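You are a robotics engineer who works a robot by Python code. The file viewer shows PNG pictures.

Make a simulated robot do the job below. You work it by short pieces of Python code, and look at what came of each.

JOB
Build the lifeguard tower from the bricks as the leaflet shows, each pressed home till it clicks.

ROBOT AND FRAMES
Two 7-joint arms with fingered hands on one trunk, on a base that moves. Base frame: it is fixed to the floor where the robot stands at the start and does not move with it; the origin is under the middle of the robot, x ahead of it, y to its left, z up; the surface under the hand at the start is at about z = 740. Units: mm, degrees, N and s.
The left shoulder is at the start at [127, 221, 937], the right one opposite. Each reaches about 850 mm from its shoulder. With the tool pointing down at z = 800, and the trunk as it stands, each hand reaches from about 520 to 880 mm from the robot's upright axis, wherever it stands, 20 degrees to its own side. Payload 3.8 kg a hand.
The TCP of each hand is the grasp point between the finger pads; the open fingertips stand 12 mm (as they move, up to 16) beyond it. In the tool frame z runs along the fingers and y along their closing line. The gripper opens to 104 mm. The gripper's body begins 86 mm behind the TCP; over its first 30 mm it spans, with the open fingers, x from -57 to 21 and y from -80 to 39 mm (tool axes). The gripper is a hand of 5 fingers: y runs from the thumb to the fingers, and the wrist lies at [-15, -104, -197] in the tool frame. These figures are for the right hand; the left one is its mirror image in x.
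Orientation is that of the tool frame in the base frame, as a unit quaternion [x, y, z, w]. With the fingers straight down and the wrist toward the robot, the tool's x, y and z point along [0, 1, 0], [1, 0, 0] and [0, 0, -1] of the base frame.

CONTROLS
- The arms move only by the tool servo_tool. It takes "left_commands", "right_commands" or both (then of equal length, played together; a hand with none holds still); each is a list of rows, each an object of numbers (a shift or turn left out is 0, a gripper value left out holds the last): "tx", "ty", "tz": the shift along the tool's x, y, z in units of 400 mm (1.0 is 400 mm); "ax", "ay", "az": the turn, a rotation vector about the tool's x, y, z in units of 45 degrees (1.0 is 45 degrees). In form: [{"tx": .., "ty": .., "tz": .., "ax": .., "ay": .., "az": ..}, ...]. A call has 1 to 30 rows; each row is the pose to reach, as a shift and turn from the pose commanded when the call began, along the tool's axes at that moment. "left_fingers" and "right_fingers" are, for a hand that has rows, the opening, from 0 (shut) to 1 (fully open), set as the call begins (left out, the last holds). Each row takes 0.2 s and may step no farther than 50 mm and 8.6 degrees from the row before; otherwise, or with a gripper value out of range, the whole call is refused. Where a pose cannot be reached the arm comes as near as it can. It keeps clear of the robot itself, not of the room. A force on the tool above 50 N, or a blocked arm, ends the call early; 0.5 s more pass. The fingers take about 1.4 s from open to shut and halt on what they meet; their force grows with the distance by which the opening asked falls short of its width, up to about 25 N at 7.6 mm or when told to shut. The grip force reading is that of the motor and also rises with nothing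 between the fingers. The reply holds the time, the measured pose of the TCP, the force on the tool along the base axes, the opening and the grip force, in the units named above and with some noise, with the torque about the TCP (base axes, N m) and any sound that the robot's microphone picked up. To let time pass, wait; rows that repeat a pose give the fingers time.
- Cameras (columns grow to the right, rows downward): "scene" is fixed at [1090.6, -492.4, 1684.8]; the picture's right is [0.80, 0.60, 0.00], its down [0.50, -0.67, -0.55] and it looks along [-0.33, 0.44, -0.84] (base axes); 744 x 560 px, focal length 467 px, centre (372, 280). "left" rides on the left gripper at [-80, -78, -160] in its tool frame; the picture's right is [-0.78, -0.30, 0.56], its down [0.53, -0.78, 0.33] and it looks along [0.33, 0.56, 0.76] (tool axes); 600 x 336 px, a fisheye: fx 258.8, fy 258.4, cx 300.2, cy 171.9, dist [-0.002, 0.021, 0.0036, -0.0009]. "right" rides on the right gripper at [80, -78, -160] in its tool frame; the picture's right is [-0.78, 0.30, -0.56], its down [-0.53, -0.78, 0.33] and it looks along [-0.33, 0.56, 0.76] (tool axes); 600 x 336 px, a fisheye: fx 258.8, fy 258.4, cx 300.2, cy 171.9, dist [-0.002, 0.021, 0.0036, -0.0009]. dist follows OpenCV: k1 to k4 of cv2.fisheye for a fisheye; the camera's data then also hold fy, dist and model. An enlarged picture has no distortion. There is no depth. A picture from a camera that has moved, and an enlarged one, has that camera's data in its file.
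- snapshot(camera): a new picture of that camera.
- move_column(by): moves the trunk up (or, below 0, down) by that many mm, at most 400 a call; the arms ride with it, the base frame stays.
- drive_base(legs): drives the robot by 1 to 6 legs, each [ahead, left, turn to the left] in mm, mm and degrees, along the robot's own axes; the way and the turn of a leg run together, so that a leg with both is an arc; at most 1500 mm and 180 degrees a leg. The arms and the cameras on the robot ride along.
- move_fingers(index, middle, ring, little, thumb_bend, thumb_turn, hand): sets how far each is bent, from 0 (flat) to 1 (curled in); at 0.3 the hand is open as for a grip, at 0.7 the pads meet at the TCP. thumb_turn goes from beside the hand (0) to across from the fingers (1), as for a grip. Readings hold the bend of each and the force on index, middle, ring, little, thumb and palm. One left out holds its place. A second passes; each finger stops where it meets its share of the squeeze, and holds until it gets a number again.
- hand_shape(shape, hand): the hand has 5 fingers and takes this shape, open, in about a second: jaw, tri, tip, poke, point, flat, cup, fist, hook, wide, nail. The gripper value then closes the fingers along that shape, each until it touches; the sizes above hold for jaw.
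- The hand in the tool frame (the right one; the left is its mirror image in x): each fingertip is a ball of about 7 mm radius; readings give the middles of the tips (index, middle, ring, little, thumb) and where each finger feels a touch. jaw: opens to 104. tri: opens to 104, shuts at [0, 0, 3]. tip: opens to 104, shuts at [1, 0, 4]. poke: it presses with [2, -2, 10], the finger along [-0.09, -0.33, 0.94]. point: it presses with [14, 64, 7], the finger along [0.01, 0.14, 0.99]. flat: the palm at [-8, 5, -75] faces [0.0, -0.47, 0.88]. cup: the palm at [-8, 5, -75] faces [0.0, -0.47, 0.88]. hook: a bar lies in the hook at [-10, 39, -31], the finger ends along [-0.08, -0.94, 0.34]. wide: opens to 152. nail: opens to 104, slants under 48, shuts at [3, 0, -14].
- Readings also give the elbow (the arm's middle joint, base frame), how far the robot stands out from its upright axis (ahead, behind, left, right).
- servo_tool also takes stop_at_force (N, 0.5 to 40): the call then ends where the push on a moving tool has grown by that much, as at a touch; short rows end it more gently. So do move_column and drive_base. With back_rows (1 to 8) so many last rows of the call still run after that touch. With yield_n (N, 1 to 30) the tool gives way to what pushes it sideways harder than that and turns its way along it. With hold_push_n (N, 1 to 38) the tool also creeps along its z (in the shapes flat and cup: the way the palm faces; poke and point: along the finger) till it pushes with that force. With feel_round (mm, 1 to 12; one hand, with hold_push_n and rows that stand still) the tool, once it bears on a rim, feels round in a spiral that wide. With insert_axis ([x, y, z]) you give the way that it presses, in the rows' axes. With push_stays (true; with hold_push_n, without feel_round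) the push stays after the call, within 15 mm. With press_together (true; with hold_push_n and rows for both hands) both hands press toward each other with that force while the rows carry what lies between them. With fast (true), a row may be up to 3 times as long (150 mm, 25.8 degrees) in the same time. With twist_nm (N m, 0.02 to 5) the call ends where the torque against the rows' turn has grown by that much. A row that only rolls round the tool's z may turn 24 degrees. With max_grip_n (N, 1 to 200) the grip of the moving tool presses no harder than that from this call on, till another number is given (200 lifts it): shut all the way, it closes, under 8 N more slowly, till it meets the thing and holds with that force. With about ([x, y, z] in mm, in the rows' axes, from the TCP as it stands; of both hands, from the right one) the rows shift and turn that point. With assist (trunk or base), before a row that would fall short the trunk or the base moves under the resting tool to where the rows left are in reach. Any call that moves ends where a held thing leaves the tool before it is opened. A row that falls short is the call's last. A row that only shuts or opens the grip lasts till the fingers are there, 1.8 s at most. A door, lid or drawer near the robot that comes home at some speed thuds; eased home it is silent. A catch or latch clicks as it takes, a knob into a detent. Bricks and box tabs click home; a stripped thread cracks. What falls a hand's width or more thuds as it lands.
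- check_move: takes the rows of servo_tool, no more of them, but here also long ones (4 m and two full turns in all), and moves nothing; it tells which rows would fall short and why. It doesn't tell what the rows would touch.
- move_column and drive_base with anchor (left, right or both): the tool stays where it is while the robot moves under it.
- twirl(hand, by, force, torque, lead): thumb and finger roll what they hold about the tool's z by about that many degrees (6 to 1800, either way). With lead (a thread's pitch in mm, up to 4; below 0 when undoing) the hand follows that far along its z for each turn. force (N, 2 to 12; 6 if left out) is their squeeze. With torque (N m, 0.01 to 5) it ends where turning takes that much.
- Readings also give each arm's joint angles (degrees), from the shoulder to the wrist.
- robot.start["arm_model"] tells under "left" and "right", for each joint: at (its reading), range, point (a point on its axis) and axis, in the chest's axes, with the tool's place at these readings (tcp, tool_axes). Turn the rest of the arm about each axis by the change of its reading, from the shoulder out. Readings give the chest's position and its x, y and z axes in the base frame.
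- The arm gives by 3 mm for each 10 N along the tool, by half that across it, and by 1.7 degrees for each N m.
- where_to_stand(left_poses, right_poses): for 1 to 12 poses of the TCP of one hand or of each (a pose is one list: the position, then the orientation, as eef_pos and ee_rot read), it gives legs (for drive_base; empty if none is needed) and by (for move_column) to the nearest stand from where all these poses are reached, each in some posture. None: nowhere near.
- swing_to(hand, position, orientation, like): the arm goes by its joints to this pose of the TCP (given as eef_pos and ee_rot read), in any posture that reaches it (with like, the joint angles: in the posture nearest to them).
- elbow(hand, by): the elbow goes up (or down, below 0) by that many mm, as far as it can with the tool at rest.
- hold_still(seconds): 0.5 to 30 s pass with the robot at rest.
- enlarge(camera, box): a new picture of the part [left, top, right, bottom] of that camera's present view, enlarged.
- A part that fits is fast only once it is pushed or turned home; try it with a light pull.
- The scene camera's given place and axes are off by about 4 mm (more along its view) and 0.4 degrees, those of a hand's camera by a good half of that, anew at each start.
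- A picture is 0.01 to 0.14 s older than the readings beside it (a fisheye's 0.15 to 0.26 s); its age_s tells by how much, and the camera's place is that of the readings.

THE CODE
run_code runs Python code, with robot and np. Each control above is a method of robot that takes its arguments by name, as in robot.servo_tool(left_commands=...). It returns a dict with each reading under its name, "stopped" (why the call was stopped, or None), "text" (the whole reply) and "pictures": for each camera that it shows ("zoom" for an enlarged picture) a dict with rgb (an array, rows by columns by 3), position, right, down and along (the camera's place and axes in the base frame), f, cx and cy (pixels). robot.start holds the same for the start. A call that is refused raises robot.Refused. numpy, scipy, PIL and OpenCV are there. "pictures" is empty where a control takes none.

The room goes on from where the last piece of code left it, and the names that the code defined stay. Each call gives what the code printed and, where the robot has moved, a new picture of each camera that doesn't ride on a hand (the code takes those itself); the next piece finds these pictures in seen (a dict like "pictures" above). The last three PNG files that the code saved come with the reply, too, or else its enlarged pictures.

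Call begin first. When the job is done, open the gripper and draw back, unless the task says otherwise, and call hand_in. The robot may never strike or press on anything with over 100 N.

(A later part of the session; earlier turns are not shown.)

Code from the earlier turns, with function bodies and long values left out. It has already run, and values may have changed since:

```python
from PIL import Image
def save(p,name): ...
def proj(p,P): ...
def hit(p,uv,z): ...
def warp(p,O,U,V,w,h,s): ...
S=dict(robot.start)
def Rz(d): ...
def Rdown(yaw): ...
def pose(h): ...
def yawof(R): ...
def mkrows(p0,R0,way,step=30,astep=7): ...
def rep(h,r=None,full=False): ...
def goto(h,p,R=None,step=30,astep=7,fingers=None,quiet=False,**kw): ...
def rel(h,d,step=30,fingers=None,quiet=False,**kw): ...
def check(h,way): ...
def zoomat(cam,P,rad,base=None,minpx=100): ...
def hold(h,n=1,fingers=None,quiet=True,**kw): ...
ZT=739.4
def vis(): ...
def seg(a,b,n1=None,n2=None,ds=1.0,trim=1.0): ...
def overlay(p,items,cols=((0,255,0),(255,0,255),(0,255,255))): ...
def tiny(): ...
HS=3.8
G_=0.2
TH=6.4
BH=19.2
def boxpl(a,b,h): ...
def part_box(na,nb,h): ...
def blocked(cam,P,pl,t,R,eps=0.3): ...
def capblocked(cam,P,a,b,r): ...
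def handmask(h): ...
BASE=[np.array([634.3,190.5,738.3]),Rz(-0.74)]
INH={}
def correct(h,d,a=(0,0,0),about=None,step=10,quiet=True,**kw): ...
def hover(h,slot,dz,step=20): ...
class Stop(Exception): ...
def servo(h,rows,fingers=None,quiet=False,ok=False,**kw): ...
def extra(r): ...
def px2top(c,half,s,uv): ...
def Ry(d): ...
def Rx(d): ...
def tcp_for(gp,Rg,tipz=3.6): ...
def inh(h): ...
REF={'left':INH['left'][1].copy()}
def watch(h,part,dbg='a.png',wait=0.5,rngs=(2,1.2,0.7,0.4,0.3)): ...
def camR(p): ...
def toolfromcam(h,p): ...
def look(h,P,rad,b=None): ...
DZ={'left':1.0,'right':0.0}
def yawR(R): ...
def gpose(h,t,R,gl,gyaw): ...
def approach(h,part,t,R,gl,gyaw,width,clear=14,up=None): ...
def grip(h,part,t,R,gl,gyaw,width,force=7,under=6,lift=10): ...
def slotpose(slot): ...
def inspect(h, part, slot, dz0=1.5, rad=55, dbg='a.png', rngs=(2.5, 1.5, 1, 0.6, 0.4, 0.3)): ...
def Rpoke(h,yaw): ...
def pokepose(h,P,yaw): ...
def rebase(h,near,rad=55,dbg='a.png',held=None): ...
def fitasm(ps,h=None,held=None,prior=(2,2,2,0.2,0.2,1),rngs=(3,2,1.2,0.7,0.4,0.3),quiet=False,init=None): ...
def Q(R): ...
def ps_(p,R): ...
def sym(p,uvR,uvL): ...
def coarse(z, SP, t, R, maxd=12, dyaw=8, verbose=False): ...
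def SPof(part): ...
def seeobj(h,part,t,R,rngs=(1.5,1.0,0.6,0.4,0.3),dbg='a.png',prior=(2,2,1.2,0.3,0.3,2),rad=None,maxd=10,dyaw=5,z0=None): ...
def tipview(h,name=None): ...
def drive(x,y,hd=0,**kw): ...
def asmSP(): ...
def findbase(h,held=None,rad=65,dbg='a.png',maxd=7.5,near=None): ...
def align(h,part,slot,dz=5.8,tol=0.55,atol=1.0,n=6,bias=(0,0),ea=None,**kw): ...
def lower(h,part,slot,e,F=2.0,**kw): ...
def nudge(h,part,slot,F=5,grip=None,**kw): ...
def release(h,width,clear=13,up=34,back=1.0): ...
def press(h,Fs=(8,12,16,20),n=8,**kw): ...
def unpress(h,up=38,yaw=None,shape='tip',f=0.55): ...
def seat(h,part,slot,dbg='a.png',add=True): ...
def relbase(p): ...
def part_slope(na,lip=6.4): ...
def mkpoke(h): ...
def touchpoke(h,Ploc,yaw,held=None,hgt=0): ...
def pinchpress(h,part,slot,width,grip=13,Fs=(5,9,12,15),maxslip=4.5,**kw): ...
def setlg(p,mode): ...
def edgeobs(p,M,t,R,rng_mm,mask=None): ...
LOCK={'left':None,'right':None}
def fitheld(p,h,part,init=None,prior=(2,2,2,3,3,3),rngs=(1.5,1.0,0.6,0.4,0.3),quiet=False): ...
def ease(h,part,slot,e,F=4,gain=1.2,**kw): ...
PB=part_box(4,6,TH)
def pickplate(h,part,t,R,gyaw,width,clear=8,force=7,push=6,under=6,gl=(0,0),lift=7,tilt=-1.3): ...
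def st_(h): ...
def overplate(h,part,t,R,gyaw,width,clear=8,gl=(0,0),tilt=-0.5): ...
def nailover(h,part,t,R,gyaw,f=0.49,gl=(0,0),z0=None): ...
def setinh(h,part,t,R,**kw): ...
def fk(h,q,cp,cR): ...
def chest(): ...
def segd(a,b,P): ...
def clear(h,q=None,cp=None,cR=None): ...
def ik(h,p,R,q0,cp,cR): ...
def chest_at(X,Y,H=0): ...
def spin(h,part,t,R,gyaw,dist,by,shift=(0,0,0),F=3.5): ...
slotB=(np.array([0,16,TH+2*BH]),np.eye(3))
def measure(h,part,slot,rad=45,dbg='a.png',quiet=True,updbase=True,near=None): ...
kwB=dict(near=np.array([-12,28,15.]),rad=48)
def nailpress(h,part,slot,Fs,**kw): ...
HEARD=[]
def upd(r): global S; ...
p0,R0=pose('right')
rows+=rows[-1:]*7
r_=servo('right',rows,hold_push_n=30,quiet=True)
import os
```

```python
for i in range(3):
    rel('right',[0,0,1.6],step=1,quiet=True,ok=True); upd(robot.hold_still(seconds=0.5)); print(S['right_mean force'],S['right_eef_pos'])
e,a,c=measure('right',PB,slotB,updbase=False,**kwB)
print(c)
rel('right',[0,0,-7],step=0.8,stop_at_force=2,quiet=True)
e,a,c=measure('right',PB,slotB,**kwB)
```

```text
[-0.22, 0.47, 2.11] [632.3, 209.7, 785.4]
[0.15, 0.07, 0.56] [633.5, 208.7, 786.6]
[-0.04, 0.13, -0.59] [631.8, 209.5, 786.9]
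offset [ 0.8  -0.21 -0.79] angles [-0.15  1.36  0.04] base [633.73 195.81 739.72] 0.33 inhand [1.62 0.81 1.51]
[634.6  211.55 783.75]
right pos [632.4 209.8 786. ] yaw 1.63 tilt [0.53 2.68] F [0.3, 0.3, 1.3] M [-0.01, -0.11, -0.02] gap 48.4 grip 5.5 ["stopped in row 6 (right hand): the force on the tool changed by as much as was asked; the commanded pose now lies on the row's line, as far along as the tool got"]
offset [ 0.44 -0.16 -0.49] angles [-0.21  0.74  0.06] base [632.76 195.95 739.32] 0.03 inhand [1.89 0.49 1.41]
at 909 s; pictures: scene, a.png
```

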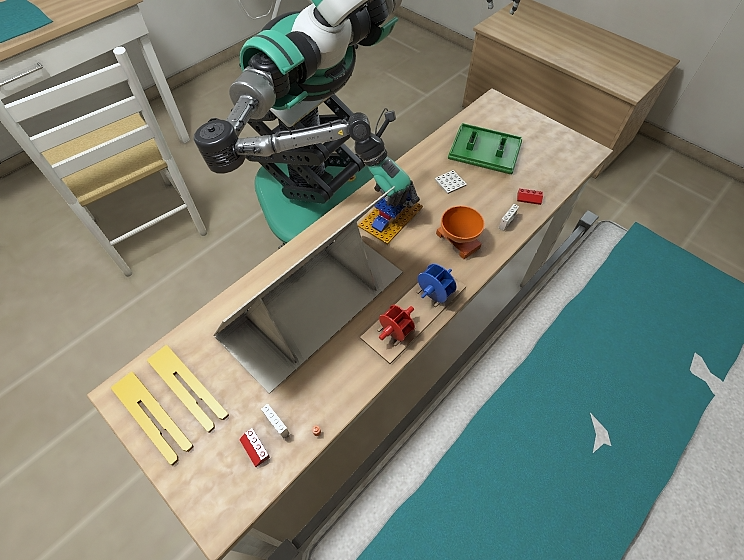

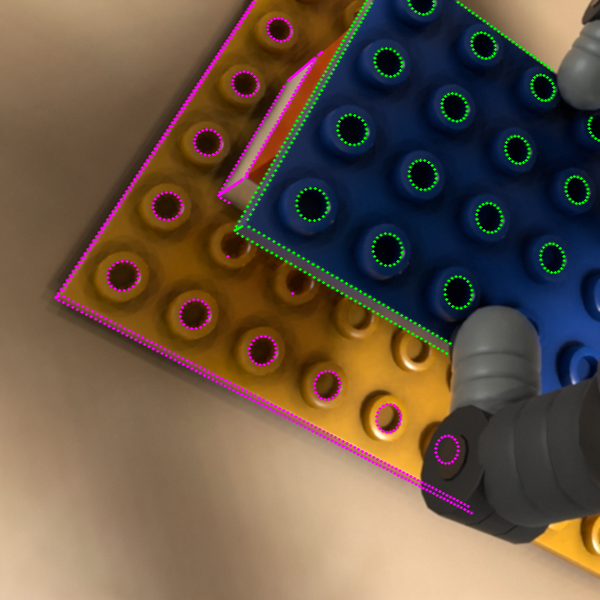

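```python
def nailrelease(h,up=36):
    rel(h,[0,0,1.5],step=1,quiet=True,ok=True)
    p0,R0=pose(h); rows=mkrows(p0,R0,[(p0+[0,0,1.5],R0)],0.5); rows+=rows[-1:]*3
    servo(h,rows,0.50,quiet=True,ok=True); print(st_(h))
    rel(h,[0,0,up],step=5,quiet=True,ok=True); hold(h,1,max_grip_n=200)
nailrelease('right')
upd(robot.hand_shape(shape='tip',hand='right')); hold('right',3,0.5)
goto('right',pose('right')[0],Rdown(0),quiet=True)
findbase('right',dbg=None,near=BASE[0]+[-10,20,20])
seat('right',PB,slotB,dbg='b.png')
mkpoke('right')
for b_ in (48,-16):
    touchpoke('right',[0,b_,2*TH+2*BH],0)
    print(press('right',(9,15),yield_n=1.0))
    rel('right',[0,0,9],step=2,quiet=True); rel('right',[0,0,14],step=7,quiet=True); print(S['right_fingertips'][0])
```

```text
[633.3, 209.5, 788.9] ff [1.9, 0.1] touch [[3.7, 30.8, -2.0]] tips [0.5, 33.2, -10.7] [0.5, -33.2, -12.8]
  fit [633.52 196.81 739.  ] [ 0.12 -0.35 -0.27] n 1261 inl 0.57
offset [-0.06 -0.09 -0.07] angles [-0.21  0.22 -0.01] base [633.58 196.91 738.49] -0.26
seat height -0.10
base [633.68 195.32 738.97] -0.32
right pos [631.7 241.1 799.5] yaw -1.10 tilt [  5.03 -19.6 ] F [-0.6, -0.6, 0.8] M [-0.02, 0.01, -0.02] gap 0.1 grip 0.1 ["stopped in row 10 (right hand): the force on the tool changed by as much as was asked; the commanded pose now lies on the row's line, as far along as the tool got"]
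  touch at [ 0.99 -0.01 -1.09] [[1.5, 2.1, 6.4], None, None, None, None] [2.3, 1.5, 4.5]
  F 9 [1.5, -0.5, 7.6] pos [632.2, 242.0, 798.9] [2.1, 0.0, 3.0] []
  F 15 [2.0, -1.0, 13.7] pos [631.9, 241.6, 798.5] [2.1, 0.0, 3.0] []
False
[2.5, 0.9, 2.4]
base [632.6  197.26 738.62] -0.04
right pos [629.8 177.5 798.9] yaw -0.80 tilt [  4.91 -19.25] F [0.5, -1.2, 2.0] M [-0.01, -0.01, 0.0] gap 0.1 grip 0.2 ["stopped in row 9 (right hand): the force on the tool changed by as much as was asked; the commanded pose now lies on the row's line, as far along as the tool got"]
  touch at [ 0.5  -1.4  -1.43] [[3.8, -4.8, 5.1], None, None, None, None] [2.2, -0.3, 3.6]
  F 9 [-0.5, 0.1, 7.4] pos [627.3, 177.5, 799.8] [2.4, 0.5, 2.9] []
  F 15 [0.0, -0.5, 15.5] pos [627.4, 177.5, 799.9] [2.4, 0.5, 2.9] []
False
[2.8, -0.4, 2.9]
at 946 s; pictures: scene, b.png
```

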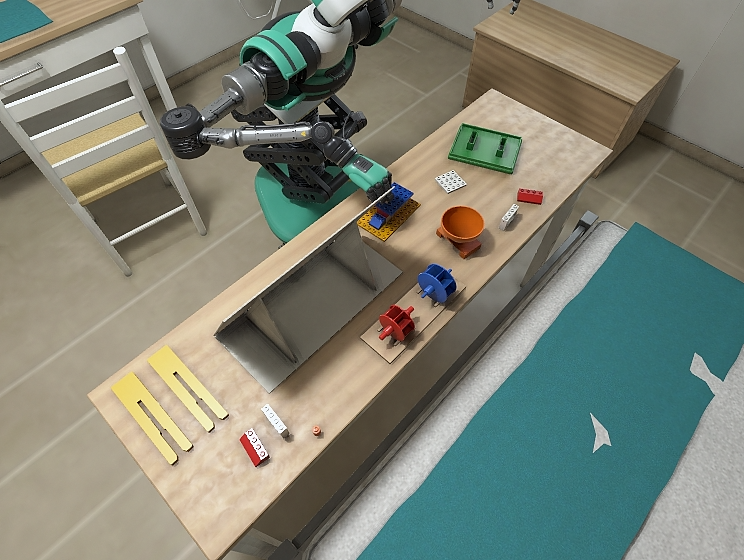

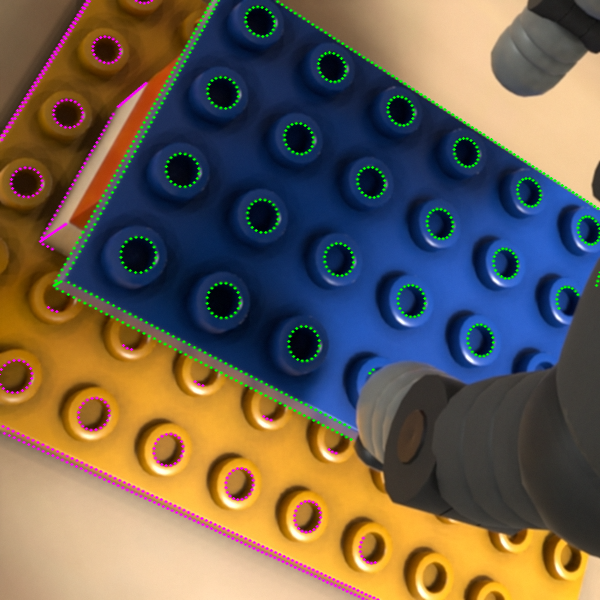

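```python
rel('right',[0,0,30],step=10,quiet=True); upd(robot.hand_shape(shape='tip',hand='right')); hold('right',2,0.7)
goto('right',[600,260,930],Rdown(20),quiet=True); upd(robot.hold_still(seconds=0.5))
zb1=look('right',[790,240,800],90); zb2=zoomat('scene',[790,240,800],70)
save(zb1,'a.png'); save(zb2,'b.png'); rep('right',None,True); print(clear('right'))
```

```text
right pos [600.26 258.23 929.55] yaw 19.90 tilt [ 0.03 -0.1 ] F [0.2, 0.4, -0.1] M [0.01, 0.01, -0.01] gap 73.1 grip 0.1 
  ff [0.0, 0.0, 0.0, 0.0, 0.0, 0.0] tips [[0.1, 44.2, 4.2], [-9.1, -4.3, -47.6], [-25.0, -6.8, -54.8], [-36.5, -7.7, -62.6], [0.5, -45.6, 3.3]] bend [0.42, 0.93, 0.95, 0.96, 0.41, 1.0] q [117.8, 67.5, -60.7, 116.0, 87.6, -86.4, 29.2] elbow [316.4, 0.3, 965.8]
{'fore': 279, 'upper': 325, 'hand': 203, 'cam': 329}
at 951 s; pictures: scene, a.png, b.png
```

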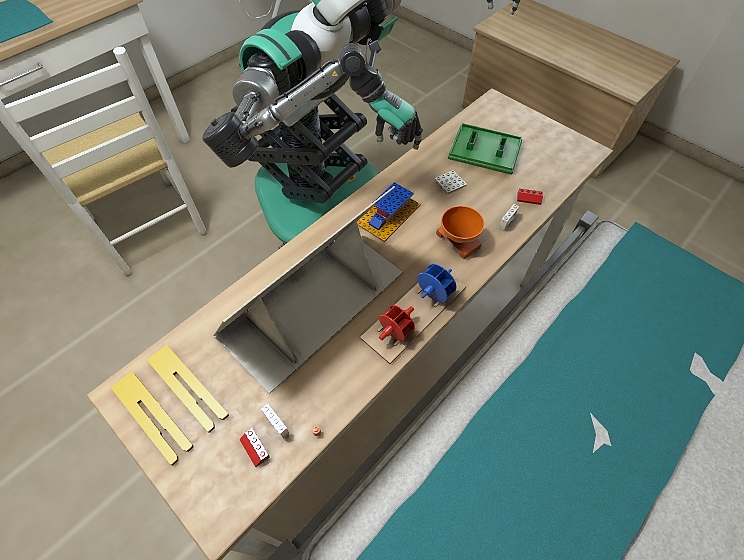

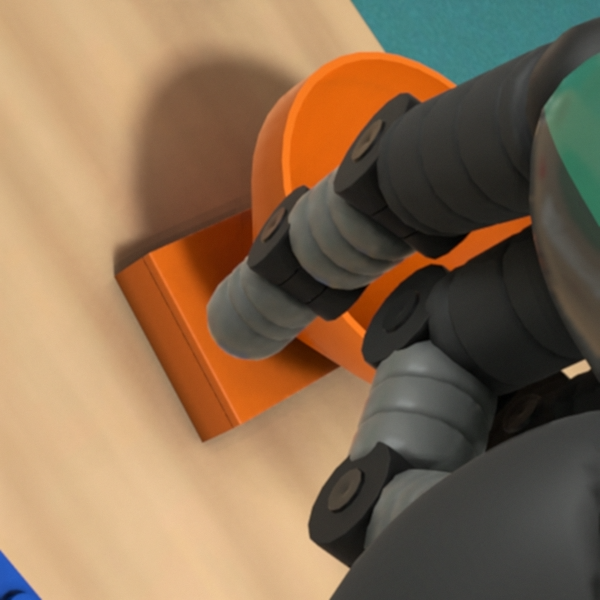

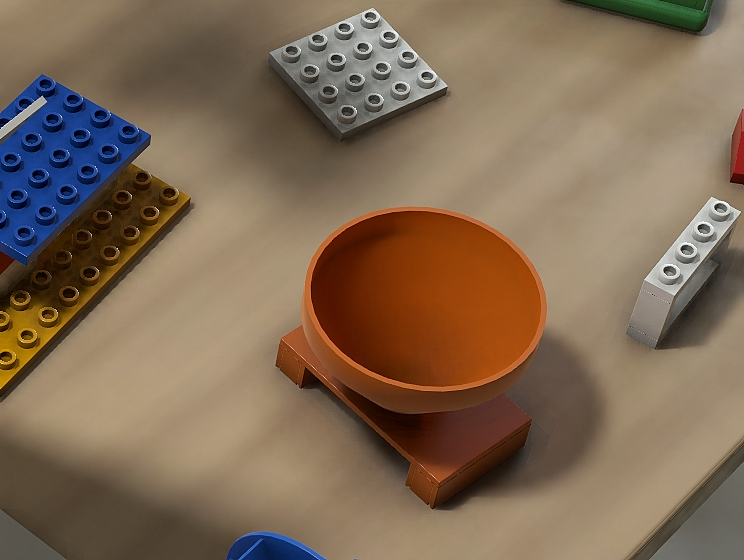

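```python
c_=hit(zb2,[[277,364],[433,508],[527,447]],740); cc=(c_[0]+c_[2])/2; print(c_,cc)
for z_ in (790,810,830): print(z_,hit(zb2,[[425,298],[304,285],[547,310]],z_))
q0=np.array(S['right_joint angles'])
for X,Y in ((220,480),(230,600),(240,700)):
    q=q0.copy()
    for P,yw in (([800,360,850],45),([889,365,775],90),([897,476,756],25.5)):
        q,e=ik('right',np.array(P,float),Rdown(yw),q,*chest_at(X,Y)); print((X,Y),P,yw,'err %.0f'%e,q.round(),clear('right',q,*chest_at(X,Y)),fk('right',q,*chest_at(X,Y))[2][3].round())
```

```text
[[762.4  217.4  740.  ]
 [862.39 190.1  740.  ]
 [878.74 245.11 740.  ]] [820.57 231.26 740.  ]
790 [[811.97 251.44 790.  ]
 [764.83 225.3  790.  ]
 [858.84 278.16 790.  ]]
810 [[818.19 234.81 810.  ]
 [772.11 209.25 810.  ]
 [864.02 260.94 810.  ]]
830 [[824.42 218.18 830.  ]
 [779.39 193.21 830.  ]
 [869.2  243.72 830.  ]]
(220, 480) [800, 360, 850] 45 err 0 [109.  54. -65. 110.  88. -74.  11.] {'fore': 91, 'upper': 116, 'hand': 206, 'cam': 287} [541.  38. 930.]
(220, 480) [889, 365, 775] 90 err 0 [103.  30. -61.  64. 102. -86. -58.] {'fore': 65, 'upper': 65, 'hand': 263, 'cam': 238} [610. 134. 895.]
(220, 480) [897, 476, 756] 25.5 err 0 [ 95.  23. -61.  88.  51. -77.  30.] {'fore': 85, 'upper': 85, 'hand': 357, 'cam': 449} [616. 170. 855.]
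(230, 600) [800, 360, 850] 45 err 0 [106.  71. -62. 109.  99. -73.  -7.] {'fore': 145, 'upper': 180, 'hand': 206, 'cam': 287} [476. 110. 932.]
(230, 600) [889, 365, 775] 90 err 0 [103.  43. -62.  63. 108. -92. -69.] {'fore': 129, 'upper': 132, 'hand': 263, 'cam': 238} [588. 200. 903.]
(230, 600) [897, 476, 756] 25.5 err 0 [ 92.  42. -58.  98.  61. -74.  23.] {'fore': 125, 'upper': 125, 'hand': 357, 'cam': 449} [579. 202. 859.]
(240, 700) [800, 360, 850] 45 err 0 [107.  82. -63. 102. 108. -75. -24.] {'fore': 187, 'upper': 240, 'hand': 206, 'cam': 287} [437. 194. 939.]
(240, 700) [889, 365, 775] 90 err 0 [106.  49. -66.  53. 112. -98. -82.] {'fore': 191, 'upper': 208, 'hand': 263, 'cam': 238} [580. 277. 916.]
(240, 700) [897, 476, 756] 25.5 err 0 [ 94.  58. -61. 100.  73. -66.  13.] {'fore': 187, 'upper': 187, 'hand': 357, 'cam': 449} [537. 244. 887.]
at 951 s; pictures: none, as the robot has not moved
```

```python
check('right',[(relbase([440,-400,1000]),Rdown(0)),(relbase([350,-480,1060]),Rdown(-15))])
goto('right',relbase([440,-400,1000]),Rdown(0),quiet=True); goto('right',relbase([350,-480,1060]),Rdown(-15)); print(S['right_elbow'],S['stands out'])
drive(200,200); print(clear('right'),clear('left')); rep('left',None,True)
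check('left',[([800,450,880],Rdown(-45)),([889,365,830],Rdown(-90)),([889,365,775],Rdown(-90))])
tiny()
```

```text
every row is in reach
right fingertips at the last pose, as now bent (base frame): [[450.0, -8.0, 1058.0], [401.0, -4.0, 1109.0], [394.0, -19.0, 1117.0], [391.0, -29.0, 1124.0], [364.0, 15.0, 1059.0]]
right pos [ 405.3    2.6 1059.7] yaw -14.79 tilt [-0.16  0.02] F [-0.1, -0.3, 0.7] M [-0.01, -0.06, 0.01] gap 73.1 grip 0.1 []
[142.1, -32.6, 969.7] [517.0, 380.0, 575.0, 574.0]
base [199.8, 190.8, 0.4] [] None
{'fore': 324, 'upper': 301, 'hand': 210, 'cam': 291} {'fore': 596, 'upper': 449, 'hand': 574, 'cam': 493}
left pos [659.4 632.6 950.5] yaw 9.98 tilt [0.16 0.01] F [1.2, 0.8, -0.2] M [0.08, 0.01, -0.03] gap 51.1 grip 0.1 
  ff [0.1, 0.1, 0.0, 0.0, 0.0, 0.1] tips [[0.3, 31.9, 4.2], [8.9, -3.1, -46.3], [24.8, -7.0, -54.4], [34.9, -7.9, -62.4], [0.3, -34.1, 2.8]] bend [0.5, 0.93, 0.95, 0.96, 0.5, 1.0] q [144.9, 97.6, -79.6, 116.3, 87.1, -95.7, 26.1] elbow [314.0, 707.0, 941.3]
every row is in reach
left fingertips at the last pose, as now bent (base frame): [[889.0, 333.0, 771.0], [898.0, 368.0, 822.0], [914.0, 372.0, 830.0], [925.0, 373.0, 837.0], [889.0, 399.0, 772.0]]
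at 957 s; pictures: scene, t.png
```

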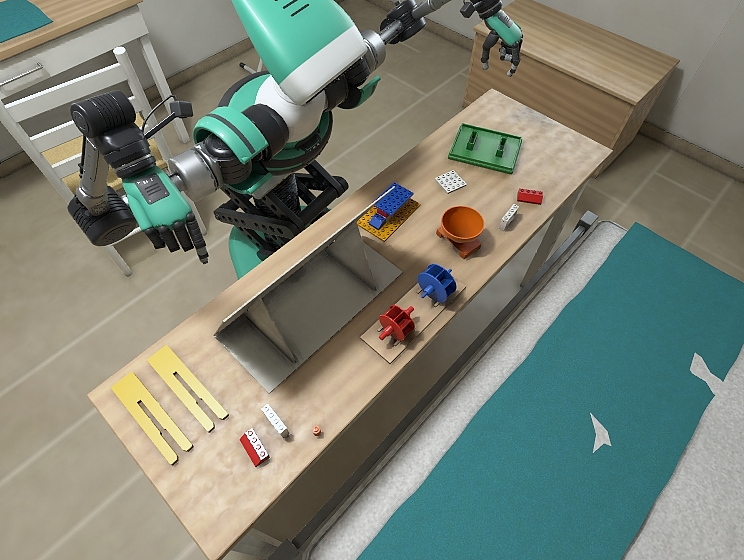

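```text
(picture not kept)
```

```python
goto('left',[800,450,880],Rdown(-45),quiet=True,fingers=0.75); goto('left',[885,368,830],Rdown(-90),step=20,quiet=True); print(S['left_elbow'],S['left_joint angles'])
PWIN=part_box(4,1,2*BH)
tWL,RWL=seeobj('left',PWIN,np.array([887.5,366,738.4]),Rz(-90),maxd=7.5,dbg='a.png')
O=tWL+RWL@np.array([-36,-7.8,45]); Image.fromarray(warp(LAST,O,RWL[:,0],np.array([0,0,-1.]),72,50,10)).save('b.png')
```

```text
[584.0, 540.9, 976.2] [121.4, 31.9, -86.4, 50.0, 125.1, -87.1, -70.0]
  fit [886.23 364.62 736.19] [  0.29  -0.03 -90.33] n 422 inl 0.90
at 962 s; pictures: scene, a.png, b.png
```

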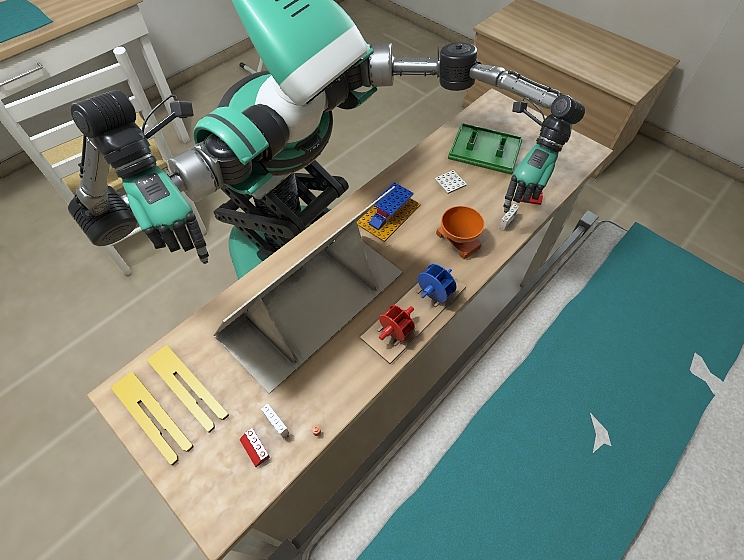

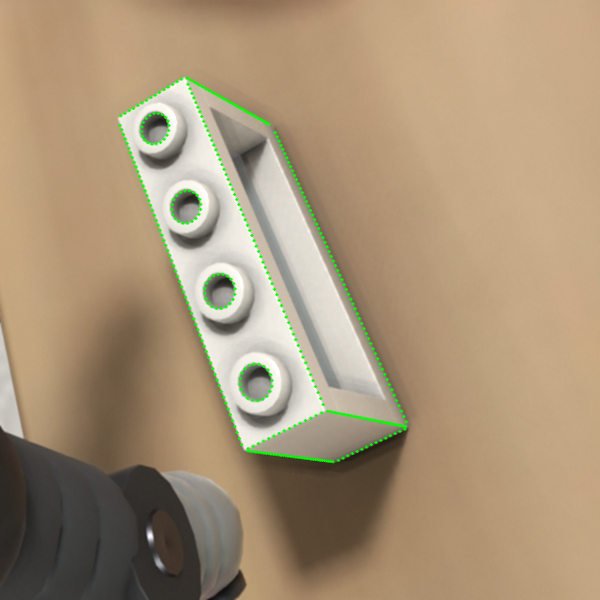

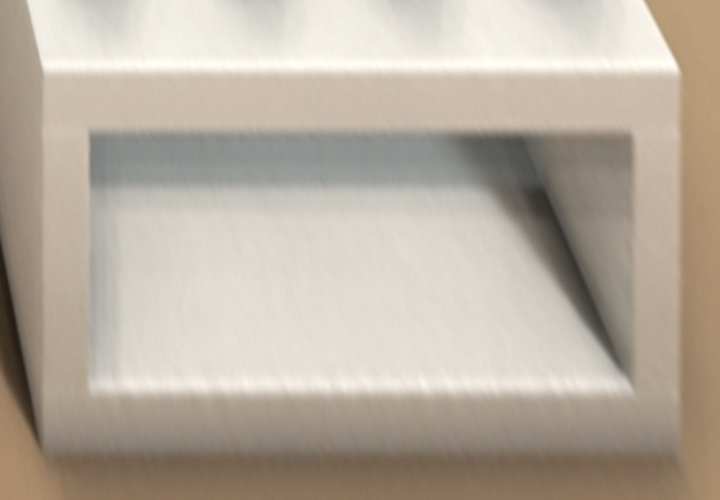

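```python
def approach(h,part,t,R,gl,gyaw,width,clear=14,up=None,tol=0.7):
    up=up or (part['h']+HS-gl[2]+14)
    p,Rg=gpose(h,t,R,gl,gyaw); goto(h,p+[0,0,up],Rg,step=15,astep=5,fingers=(width+clear)/104,quiet=True)
    t,R=seeobj(h,part,t,R,maxd=7,dbg=None)
    p,Rg=gpose(h,t,R,gl,gyaw); goto(h,p+[0,0,up-4],Rg,step=5,quiet=True)
    r=rel(h,[0,0,-(up-4)+1],step=3,stop_at_force=2.0,quiet=True)
    if r['stopped']: raise Stop('touched')
    for i in range(4):
        t,R=seeobj(h,part,t,R,maxd=6)
        p,Rg=gpose(h,t,R,gl,gyaw); e=p-pose(h)[0]; print('err',e,'%.1f'%(yawof(Rg)-yawof(pose(h)[1])))
        if np.abs(e[:2]).max()<tol and abs(e[2])<1.2: break
        goto(h,p-e*0.15,Rg,step=1.5,stop_at_force=2,quiet=True)
    return t,R
def grip(h,part,t,R,gl,gyaw,width,force=7,under=9,lift=10):
    LOCK[h]=None; p0,R0=pose(h); INH[h]=(R0.T@(t-p0),R0.T@R); REF[h]=INH[h][1].copy()
    r=hold(h,3,max(0,(width-under)/104),max_grip_n=force); print(st_(h))
    watch(h,part,rngs=(3,2,1.2,.7,.4,.3))
    if lift:
        rel(h,[0,0,lift],step=5,quiet=True); return watch(h,part)
glW=[0,0,27]
t,R=approach('left',PWIN,tWL,RWL,glW,0,63.6,clear=12)
t,R=grip('left',PWIN,t,R,glW,0,63.6,force=6,under=9)
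watch('left',PWIN,wait=3)
```

```text
fit [887.78 364.5  737.52] [  0.28  -0.02 -90.42] n 410 inl 0.90
  fit [885.51 363.48 736.84] [  0.23   0.06 -90.44] n 400 inl 0.90
err [-0.03  0.04 -2.86] 0.1
  fit [885.55 364.95 737.19] [  0.09   0.05 -90.44] n 389 inl 0.89
err [0.47 0.23 0.36] -0.4
[886.0, 364.6, 769.9] ff [5.3, 5.4] touch [[-1.1, 31.1, 3.8], [0.7, -32.1, 3.4]] tips [0.3, 36.0, 3.9] [0.2, -37.3, 3.3]
inhand [ 3.79  2.28 33.2 ] [-2.17  3.29  1.18] world [888.7  362.39 735.6 ] [  3.34  -2.08 -91.66] gap 60.3 ff [5.3, 0.0, 0.0, 0.0, 5.5, 0.1]
inhand [ 3.92  2.43 33.4 ] [-2.41  3.52  1.36] world [889.38 361.89 744.6 ] [  3.8   -2.3  -91.97] gap 60.3 ff [5.4, 0.0, 0.0, 0.1, 5.3, 0.0]
inhand [ 3.71  2.55 33.39] [-1.99  3.21  1.06] world [889.18 361.76 744.61] [  3.47  -1.91 -91.66] gap 59.0 ff [5.6, 0.1, 0.0, 0.0, 5.7, 0.0]
at 974 s; pictures: scene, a.png
```

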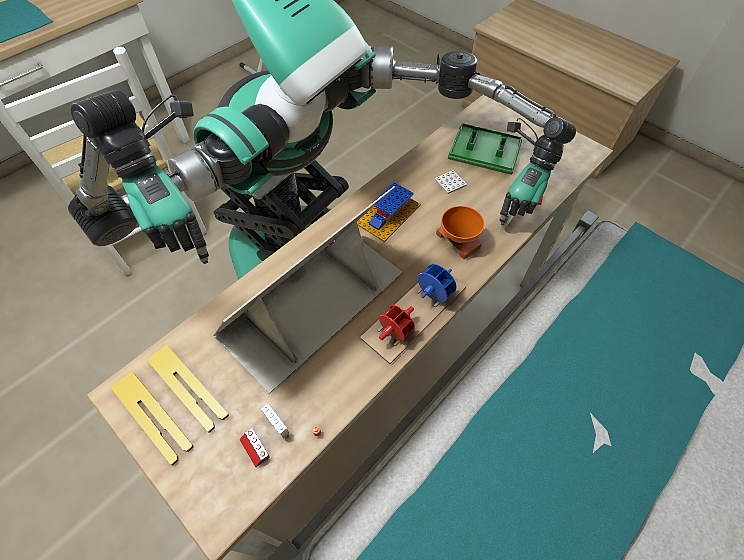

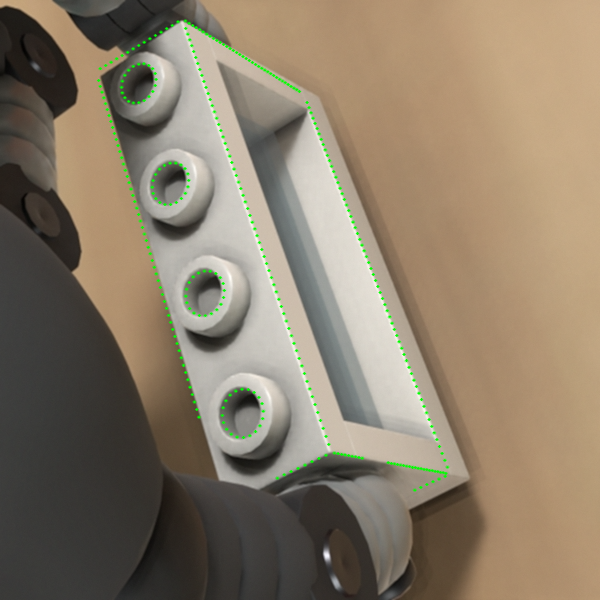

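```python
E=[]
for sy in (-1,1):
    y_=sy*(8-G_); n=[0,sy,0]
    for a_,b_ in (([-27.2,y_,6.4],[27.2,y_,6.4]),([-27.2,y_,32.2],[27.2,y_,32.2]),([-27.2,y_,6.4],[-27.2,y_,32.2]),([27.2,y_,6.4],[27.2,y_,32.2])): E.append(seg(a_,b_,n,n))
PWIN['M']=np.vstack([part_box(4,1,2*BH)['M']]+E)
INH['left']=(np.array([0.3,-0.3,31.9]),REF['left'].copy())
for i in range(2): watch('left',PWIN,rngs=(1.5,1,.6,.4,.3))
```

```text
inhand [ 0.36 -0.29 31.49] [ 0.48 -0.14 -0.08] world [885.83 364.62 746.51] [  0.09   0.52 -90.47] gap 59.0 ff [5.6, 0.1, 0.0, 0.1, 5.6, 0.1]
inhand [ 0.37 -0.25 31.54] [ 0.48 -0.14 -0.08] world [885.85 364.57 746.46] [  0.09   0.52 -90.47] gap 59.0 ff [5.6, 0.0, 0.0, 0.0, 5.6, 0.0]
at 975 s; pictures: scene, a.png
```

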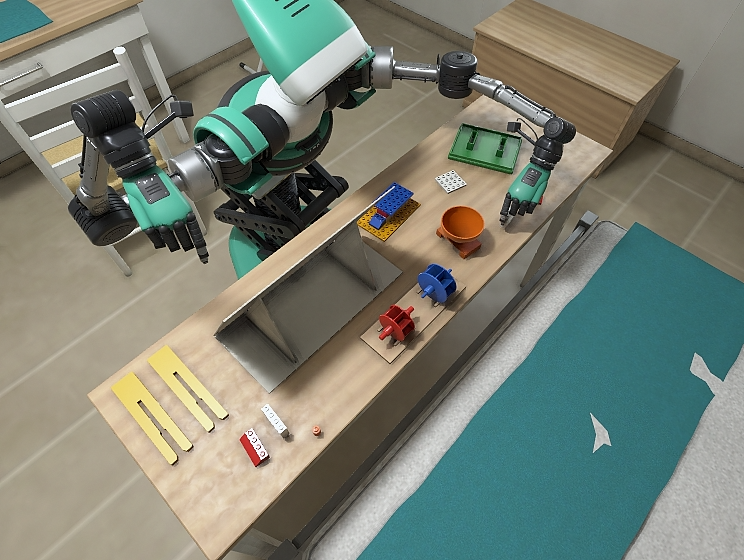

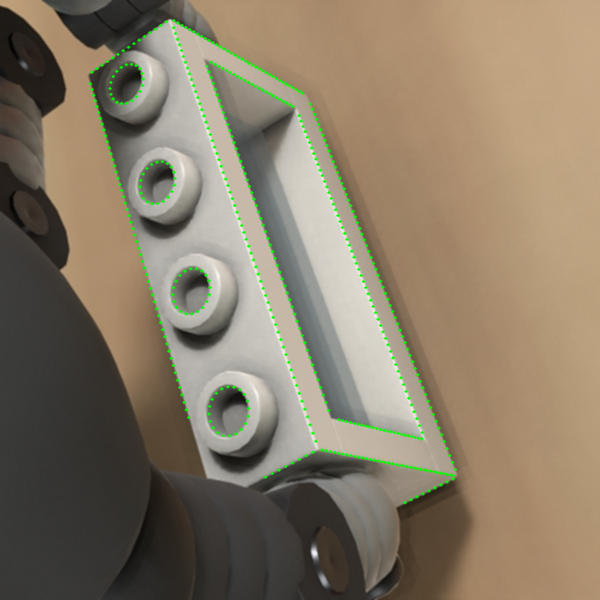

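```python
rel('left',[0,10,70],step=12,quiet=True)
goto('left',[800,420,855],Rdown(0),step=12,astep=5,quiet=True)
drive(30,60); rep('left'); print(clear('right'))
watch('left',PWIN,rngs=(1.5,1,.6,.4,.3),dbg=None)
slotWin1=(np.array([0,8,2*TH+2*BH]),np.eye(3))
hover('left',slotWin1,28,step=12)
findbase('left',PWIN,dbg=None,near=BASE[0]+[-10,-25,25],rad=60)
kwL=dict(near=np.array([-8,-18,35.]),rad=45)
hover('left',slotWin1,9,step=6)
e,a,c=align('left',PWIN,slotWin1,tol=0.45,atol=0.8,**kwL)
e,a,c=lower('left',PWIN,slotWin1,e,**kwL)
```

```text
base [28.0, 59.5, -0.4] [] None
left pos [630.4 284.5 854.7] yaw -0.65 tilt [ 0.32 -0.  ] F [0.6, 0.5, -0.4] M [-0.03, 0.03, 0.0] gap 59.0 grip 5.7 
{'fore': 480, 'upper': 440, 'hand': 362, 'cam': 414}
inhand [ 0.44 -0.36 31.49] [ 0.54 -0.09 -0.08] world [628.14 285.72 823.38] [ 0.37  0.69 -1.11] gap 59.0 ff [5.5, 0.0, 0.1, 0.0, 5.5, 0.0]
left pos [634.5 202.3 850. ] yaw 0.16 tilt [-0.16 -0.81] F [-0.2, -0.6, -0.3] M [0.0, 0.02, -0.01] gap 59.0 grip 5.9 []
  fit [638.67 196.96 739.23] [ 0.12  0.16 -1.34] n 893 inl 0.60
left pos [639.8 206.2 828.6] yaw -0.81 tilt [ 0.08 -0.57] F [0.5, -0.1, 0.4] M [0.0, -0.03, -0.01] gap 59.0 grip 6.1 []
offset [-0.73  1.22  8.58] angles [ 0.21 -0.02  0.1 ] base [639.01 197.16 739.73] -1.32 inhand [ 0.27 -0.6  31.23]
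offset [-0.39  0.22  6.02] angles [ 0.21 -0.04  0.09] base [638.77 197.64 738.16] -1.32 inhand [ 0.38 -0.45 31.42]
offset [0.45 0.39 2.01] angles [-0.38  0.25 -0.03] base [637.13 197.57 738.16] -1.10 inhand [ 0.04 -0.73 31.02]
at 991 s; pictures: scene, a.png
```

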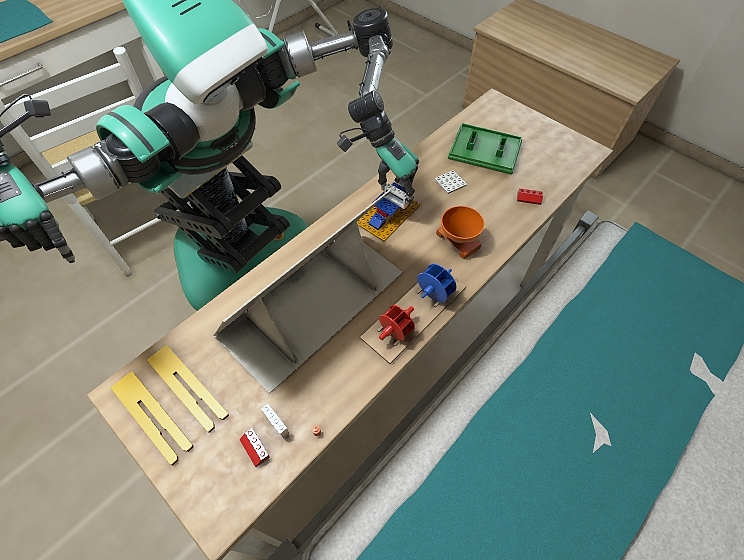

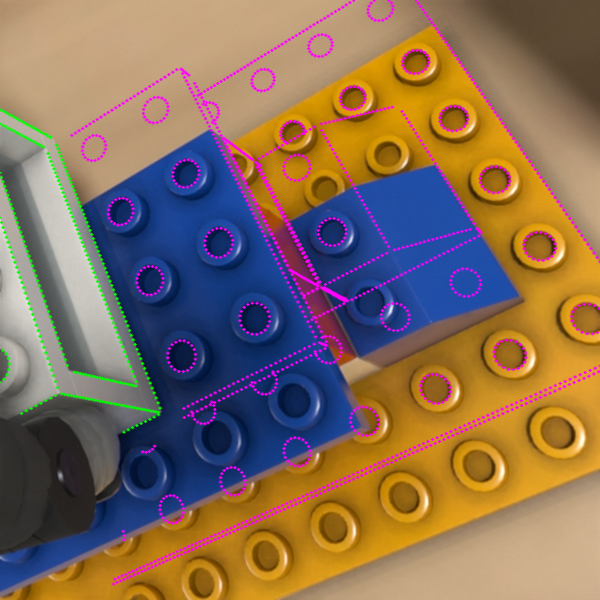

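```python
rel('left',[0,0,5],step=1,quiet=True); rel('left',[0,0,14],step=4,quiet=True)
def edgescore(z,M,t,R):
    m,uv,n,w,ppm=edgeobs(z,M,t,R,0.6); e=((proj(z,m[:,:3]@R.T+t)-uv)*n).sum(1)/ppm
    return (w*(np.abs(e)<0.3)).sum()/max(1,len(w))
def findbase(h,held=None,rad=65,dbg='a.png',maxd=12,near=None):
    upd(robot.hold_still(seconds=0.5)); z=look(h,BASE[0]+[0,0,10] if near is None else near,rad)
    t,R=coarse(z,asmSP(),np.r_[BASE[0][:2],ZT-DZ[h]],Rz(yawR(BASE[1])),maxd,5)
    hd=None
    if held is not None: hd=(held,z['tcp']+z['Rt']@INH[h][0],z['Rt']@INH[h][1])
    out=[]
    for d in ([0,0],[16,0],[-16,0],[0,16],[0,-16]):
        M2,t2,R2=fitasm(z,h,hd,init=(t+R@np.r_[d,0],R),rngs=(1.5,.8,.4),quiet=True); out.append((edgescore(z,M2,t2,R2),M2,t2,R2))
    sc=[o[0] for o in out]; s,M2,t2,R2=out[int(np.argmax(sc))]; print('  findbase',np.array(sc),t2,'%.2f'%yawR(R2),'moved',(t2-BASE[0])[:2]); BASE[0],BASE[1]=t2,R2
    if dbg: Image.fromarray(overlay(z,[(M2,t2,R2)])).save(dbg)
findbase('left',PWIN,near=BASE[0]+[-16,-25,25],rad=65)
watch('left',PWIN,rngs=(1.5,1,.6,.4,.3),dbg=None)
save(zoomat('scene',BASE[0]+[0,0,20],20),'b.png')
```

```text
findbase [0.32 0.23 0.72 0.16 0.19] [622.25 197.41 736.59] -1.07 moved [-14.88  -0.16]
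inhand [ 0.38 -0.53 31.33] [ 0.69 -0.01 -0.09] world [638.63 204.82 808.32] [ 0.45  0.2  -1.12] gap 59.0 ff [5.5, 0.1, 0.0, 0.0, 5.5, 0.1]
at 995 s; pictures: scene, a.png, b.png
```

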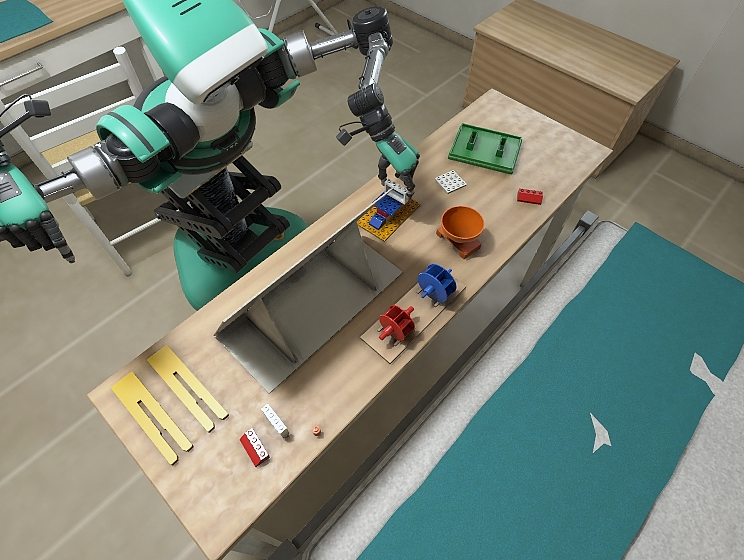

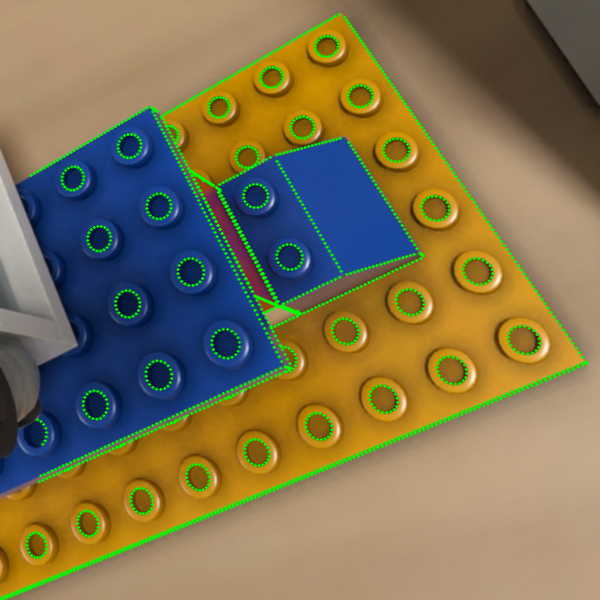

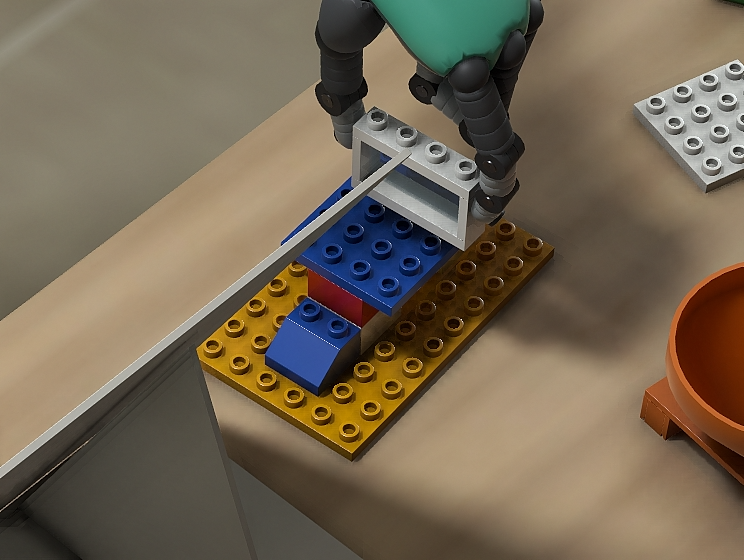

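```python
hover('left',slotWin1,20,step=8); hover('left',slotWin1,8.5,step=5)
e,a,c=align('left',PWIN,slotWin1,tol=0.45,atol=0.8,**kwL)
e,a,c=lower('left',PWIN,slotWin1,e,dbg='b.png',**kwL)
if np.abs(e[:2]).max()<0.8 and e[2]<3.7:
    ok=pinchpress('left',PWIN,slotWin1,63.6,grip=13,Fs=(5,9,12,14),**kwL); print(ok)
```

```text
left pos [623.9 205.8 840. ] yaw -0.65 tilt [-0.49 -0.65] F [-0.4, -0.2, -1.0] M [-0.03, -0.01, 0.0] gap 59.0 grip 6.0 []
left pos [622.1 204.2 826.1] yaw -0.73 tilt [-0.33 -0.48] F [-0.2, -0.5, -0.3] M [0.01, 0.02, 0.01] gap 59.0 grip 5.7 []
offset [-0.81 -0.18  6.66] angles [-0.03 -0.1  -0.03] base [622.74 196.97 737.48] -1.17 inhand [ 0.39 -0.51 31.35]
offset [-0.64 -0.31  6.4 ] angles [-0.04 -0.08 -0.02] base [622.82 197.08 737.26] -1.17 inhand [ 0.36 -0.55 31.33]
offset [0.55 0.26 6.81] angles [-0.03 -0.11 -0.02] base [622.12 198.54 737.04] -1.17 inhand [ 0.46 -0.43 31.45]
offset [-0.06 -0.47  5.27] angles [-0.03 -0.11 -0.03] base [623.17 197.58 738.43] -1.07 inhand [ 0.39 -0.51 31.35]
offset [-0.29  0.4   5.83] angles [-0.03 -0.11 -0.02] base [622.88 197.1  737.62] -1.05 inhand [ 0.42 -0.47 31.41]
left pos [624.5 206.6 822.7] yaw -0.81 tilt [-0.25 -0.57] F [-0.8, 0.3, 0.3] M [-0.04, 0.0, -0.01] gap 59.0 grip 6.0 ["stopped in row 7 (left hand): the force on the tool changed by as much as was asked; the commanded pose now lies on the row's line, as far along as the tool got"]
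offset [0.24 0.28 2.9 ] angles [-0.55 -0.18  0.02] base [621.76 198.27 738.73] -1.00 inhand [ 0.22 -0.33 31.29]
  F 5 [0.2, -0.2, 4.1] [12.4, 0.0, 0.0, 0.0, 12.0, 0.0] [[-0.2, 30.5, 4.4], None, None, None, [0.0, -32.5, 3.4]] []
offset [0.15 0.28 2.6 ] angles [-1.23 -0.67 -0.02] base [622.76 196.62 738.7 ] -1.05 inhand [ 0.37 -0.75 30.76]
  F 9 [0.0, 0.5, 9.0] [12.7, 0.0, 0.0, 0.0, 12.3, 0.0] [[0.2, 30.7, 2.8], None, None, None, [0.3, -33.2, 3.8]] []
offset [0.17 0.21 2.35] angles [-0.3  -0.81 -0.03] base [622.29 198.76 738.17] -1.03 inhand [ 0.73 -0.86 30.03]
  F 12 [-0.9, 0.5, 11.6] [11.9, 0.0, 0.1, 0.1, 12.9, 0.0] [[-0.2, 31.5, 4.0], None, None, None, [-0.2, -34.1, 2.8]] []
offset [ 0.18  0.22 -0.09] angles [ 0.16 -0.9  -0.05] base [623.12 197.2  737.88] -1.04 inhand [ 1.27 -0.91 29.69]
   >>> 1013.2 heard: click
left pos [623.4 206.1 817.9] yaw -0.64 tilt [-0.41 -1.21] F [1.1, -0.6, 13.0] M [-0.02, 0.03, 0.0] gap 57.5 grip 11.2 ['heard: click']
  F 14 [1.1, -0.6, 13.0] [12.6, 0.0, 0.1, 0.0, 12.6, 0.1] [[-0.1, 30.6, 4.7], None, None, None, [0.0, -33.2, 2.9]] ['heard: click']
offset [ 0.2   0.25 -0.51] angles [ 0.13 -0.21 -0.04] base [620.96 198.06 737.36] -1.09 inhand [ 1.08 -1.1  28.73]
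True
at 1014 s; pictures: scene, b.png, a.png
```

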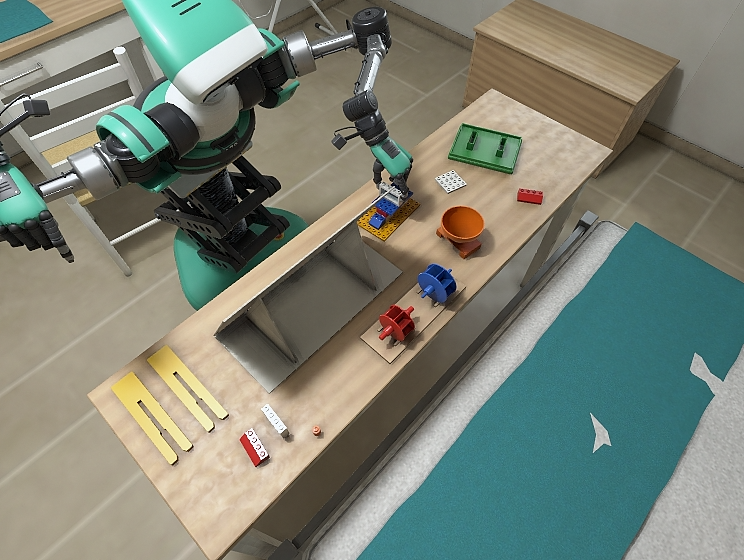

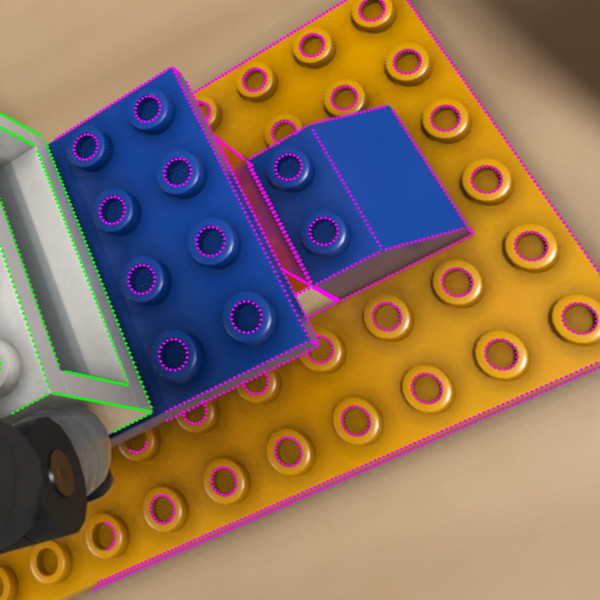

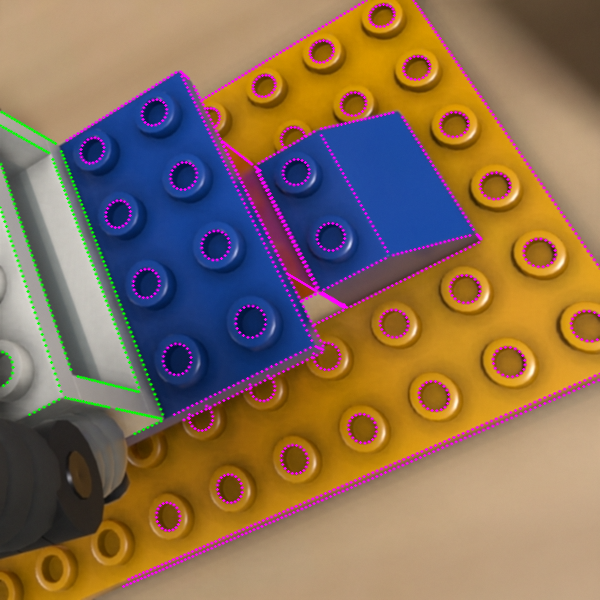

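```python
def unload(h):
    for i in range(10):
        upd(robot.hold_still(seconds=0.5)); f=S[h+'_mean force'][2]
        if f<2.0: break
        rel(h,[0,0,max(1.0,f*0.3)],step=1,quiet=True,ok=True)
def letgo(h,width,up=34,clear=13):
    unload(h); hold(h,4,(width+clear)/104,ok=True); rel(h,[0,0,up],step=6,quiet=True,ok=True)
letgo('left',63.6,up=32)
seat('left',PWIN,slotWin1)
rel('left',[0,0,30],quiet=True); goto('left',[520,380,920],Rdown(10),quiet=True); goto('left',relbase([440,440,980]),Rdown(10),quiet=True)
drive(130,-200); print(clear('right'),clear('left')); rep('right',None,True)
check('right',[([620,-560,950],Rdown(-11)),([772,-430,880],Rdown(-11)),([772,-385,830],Rdown(-11)),([772,-385,770],Rdown(-11))])
q=np.array(S['right_joint angles'])
for P,yw in (([620,-560,950],-11),([772,-430,880],-11),([772,-385,830],-11),([772,-385,770],-11)):
    q,e=ik('right',np.array(P,float),Rdown(yw),q,*chest()); print(P,yw,'err %.0f'%e,q.round(),clear('right',q,*chest()))
```

```text
offset [ 0.38  0.32 -0.78] angles [ 0.01 -0.16  0.03] base [621.64 197.8  738.11] -1.09
seat height -0.05
base [126.8, -196.0, 0.2] [] None
{'fore': 498, 'upper': 346, 'hand': 422, 'cam': 398} {'fore': 350, 'upper': 369, 'hand': 255, 'cam': 263}
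right pos [ 482.  -668.3 1059.4] yaw -14.79 tilt [-0.16  0.02] F [0.1, 0.7, -0.3] M [0.01, 0.0, -0.03] gap 73.1 grip 0.0 
  ff [0.0, 0.0, 0.0, 0.0, 0.0, 0.0] tips [[0.1, 44.2, 4.2], [-9.1, -4.3, -47.6], [-25.0, -6.8, -54.8], [-36.5, -7.7, -62.6], [0.5, -45.6, 3.3]] bend [0.42, 0.93, 0.95, 0.96, 0.41, 1.0] q [107.0, 100.9, -20.8, 107.5, 96.4, -114.6, 22.6] elbow [216.2, -701.0, 977.5]
every row is in reach
right fingertips at the last pose, as now bent (base frame): [[816.0, -394.0, 766.0], [767.0, -394.0, 817.0], [761.0, -409.0, 825.0], [758.0, -419.0, 832.0], [728.0, -377.0, 767.0]]
[620, -560, 950] -11 err 0 [ 96.  87. -32. 121.  84. -97.  41.] {'fore': 300, 'upper': 346, 'hand': 241, 'cam': 198}
[772, -430, 880] -11 err 0 [102.  51. -52. 103.  57. -98.  50.] {'fore': 109, 'upper': 304, 'hand': 95, 'cam': 51}
[772, -385, 830] -11 err 0 [ 98.  47. -56. 106.  51. -96.  57.] {'fore': 42, 'upper': 289, 'hand': 38, 'cam': 34}
[772, -385, 770] -11 err 0 [ 92.  49. -59. 108.  47. -89.  60.] {'fore': 39, 'upper': 294, 'hand': 39, 'cam': 63}
at 1031 s; pictures: scene, a.png
```

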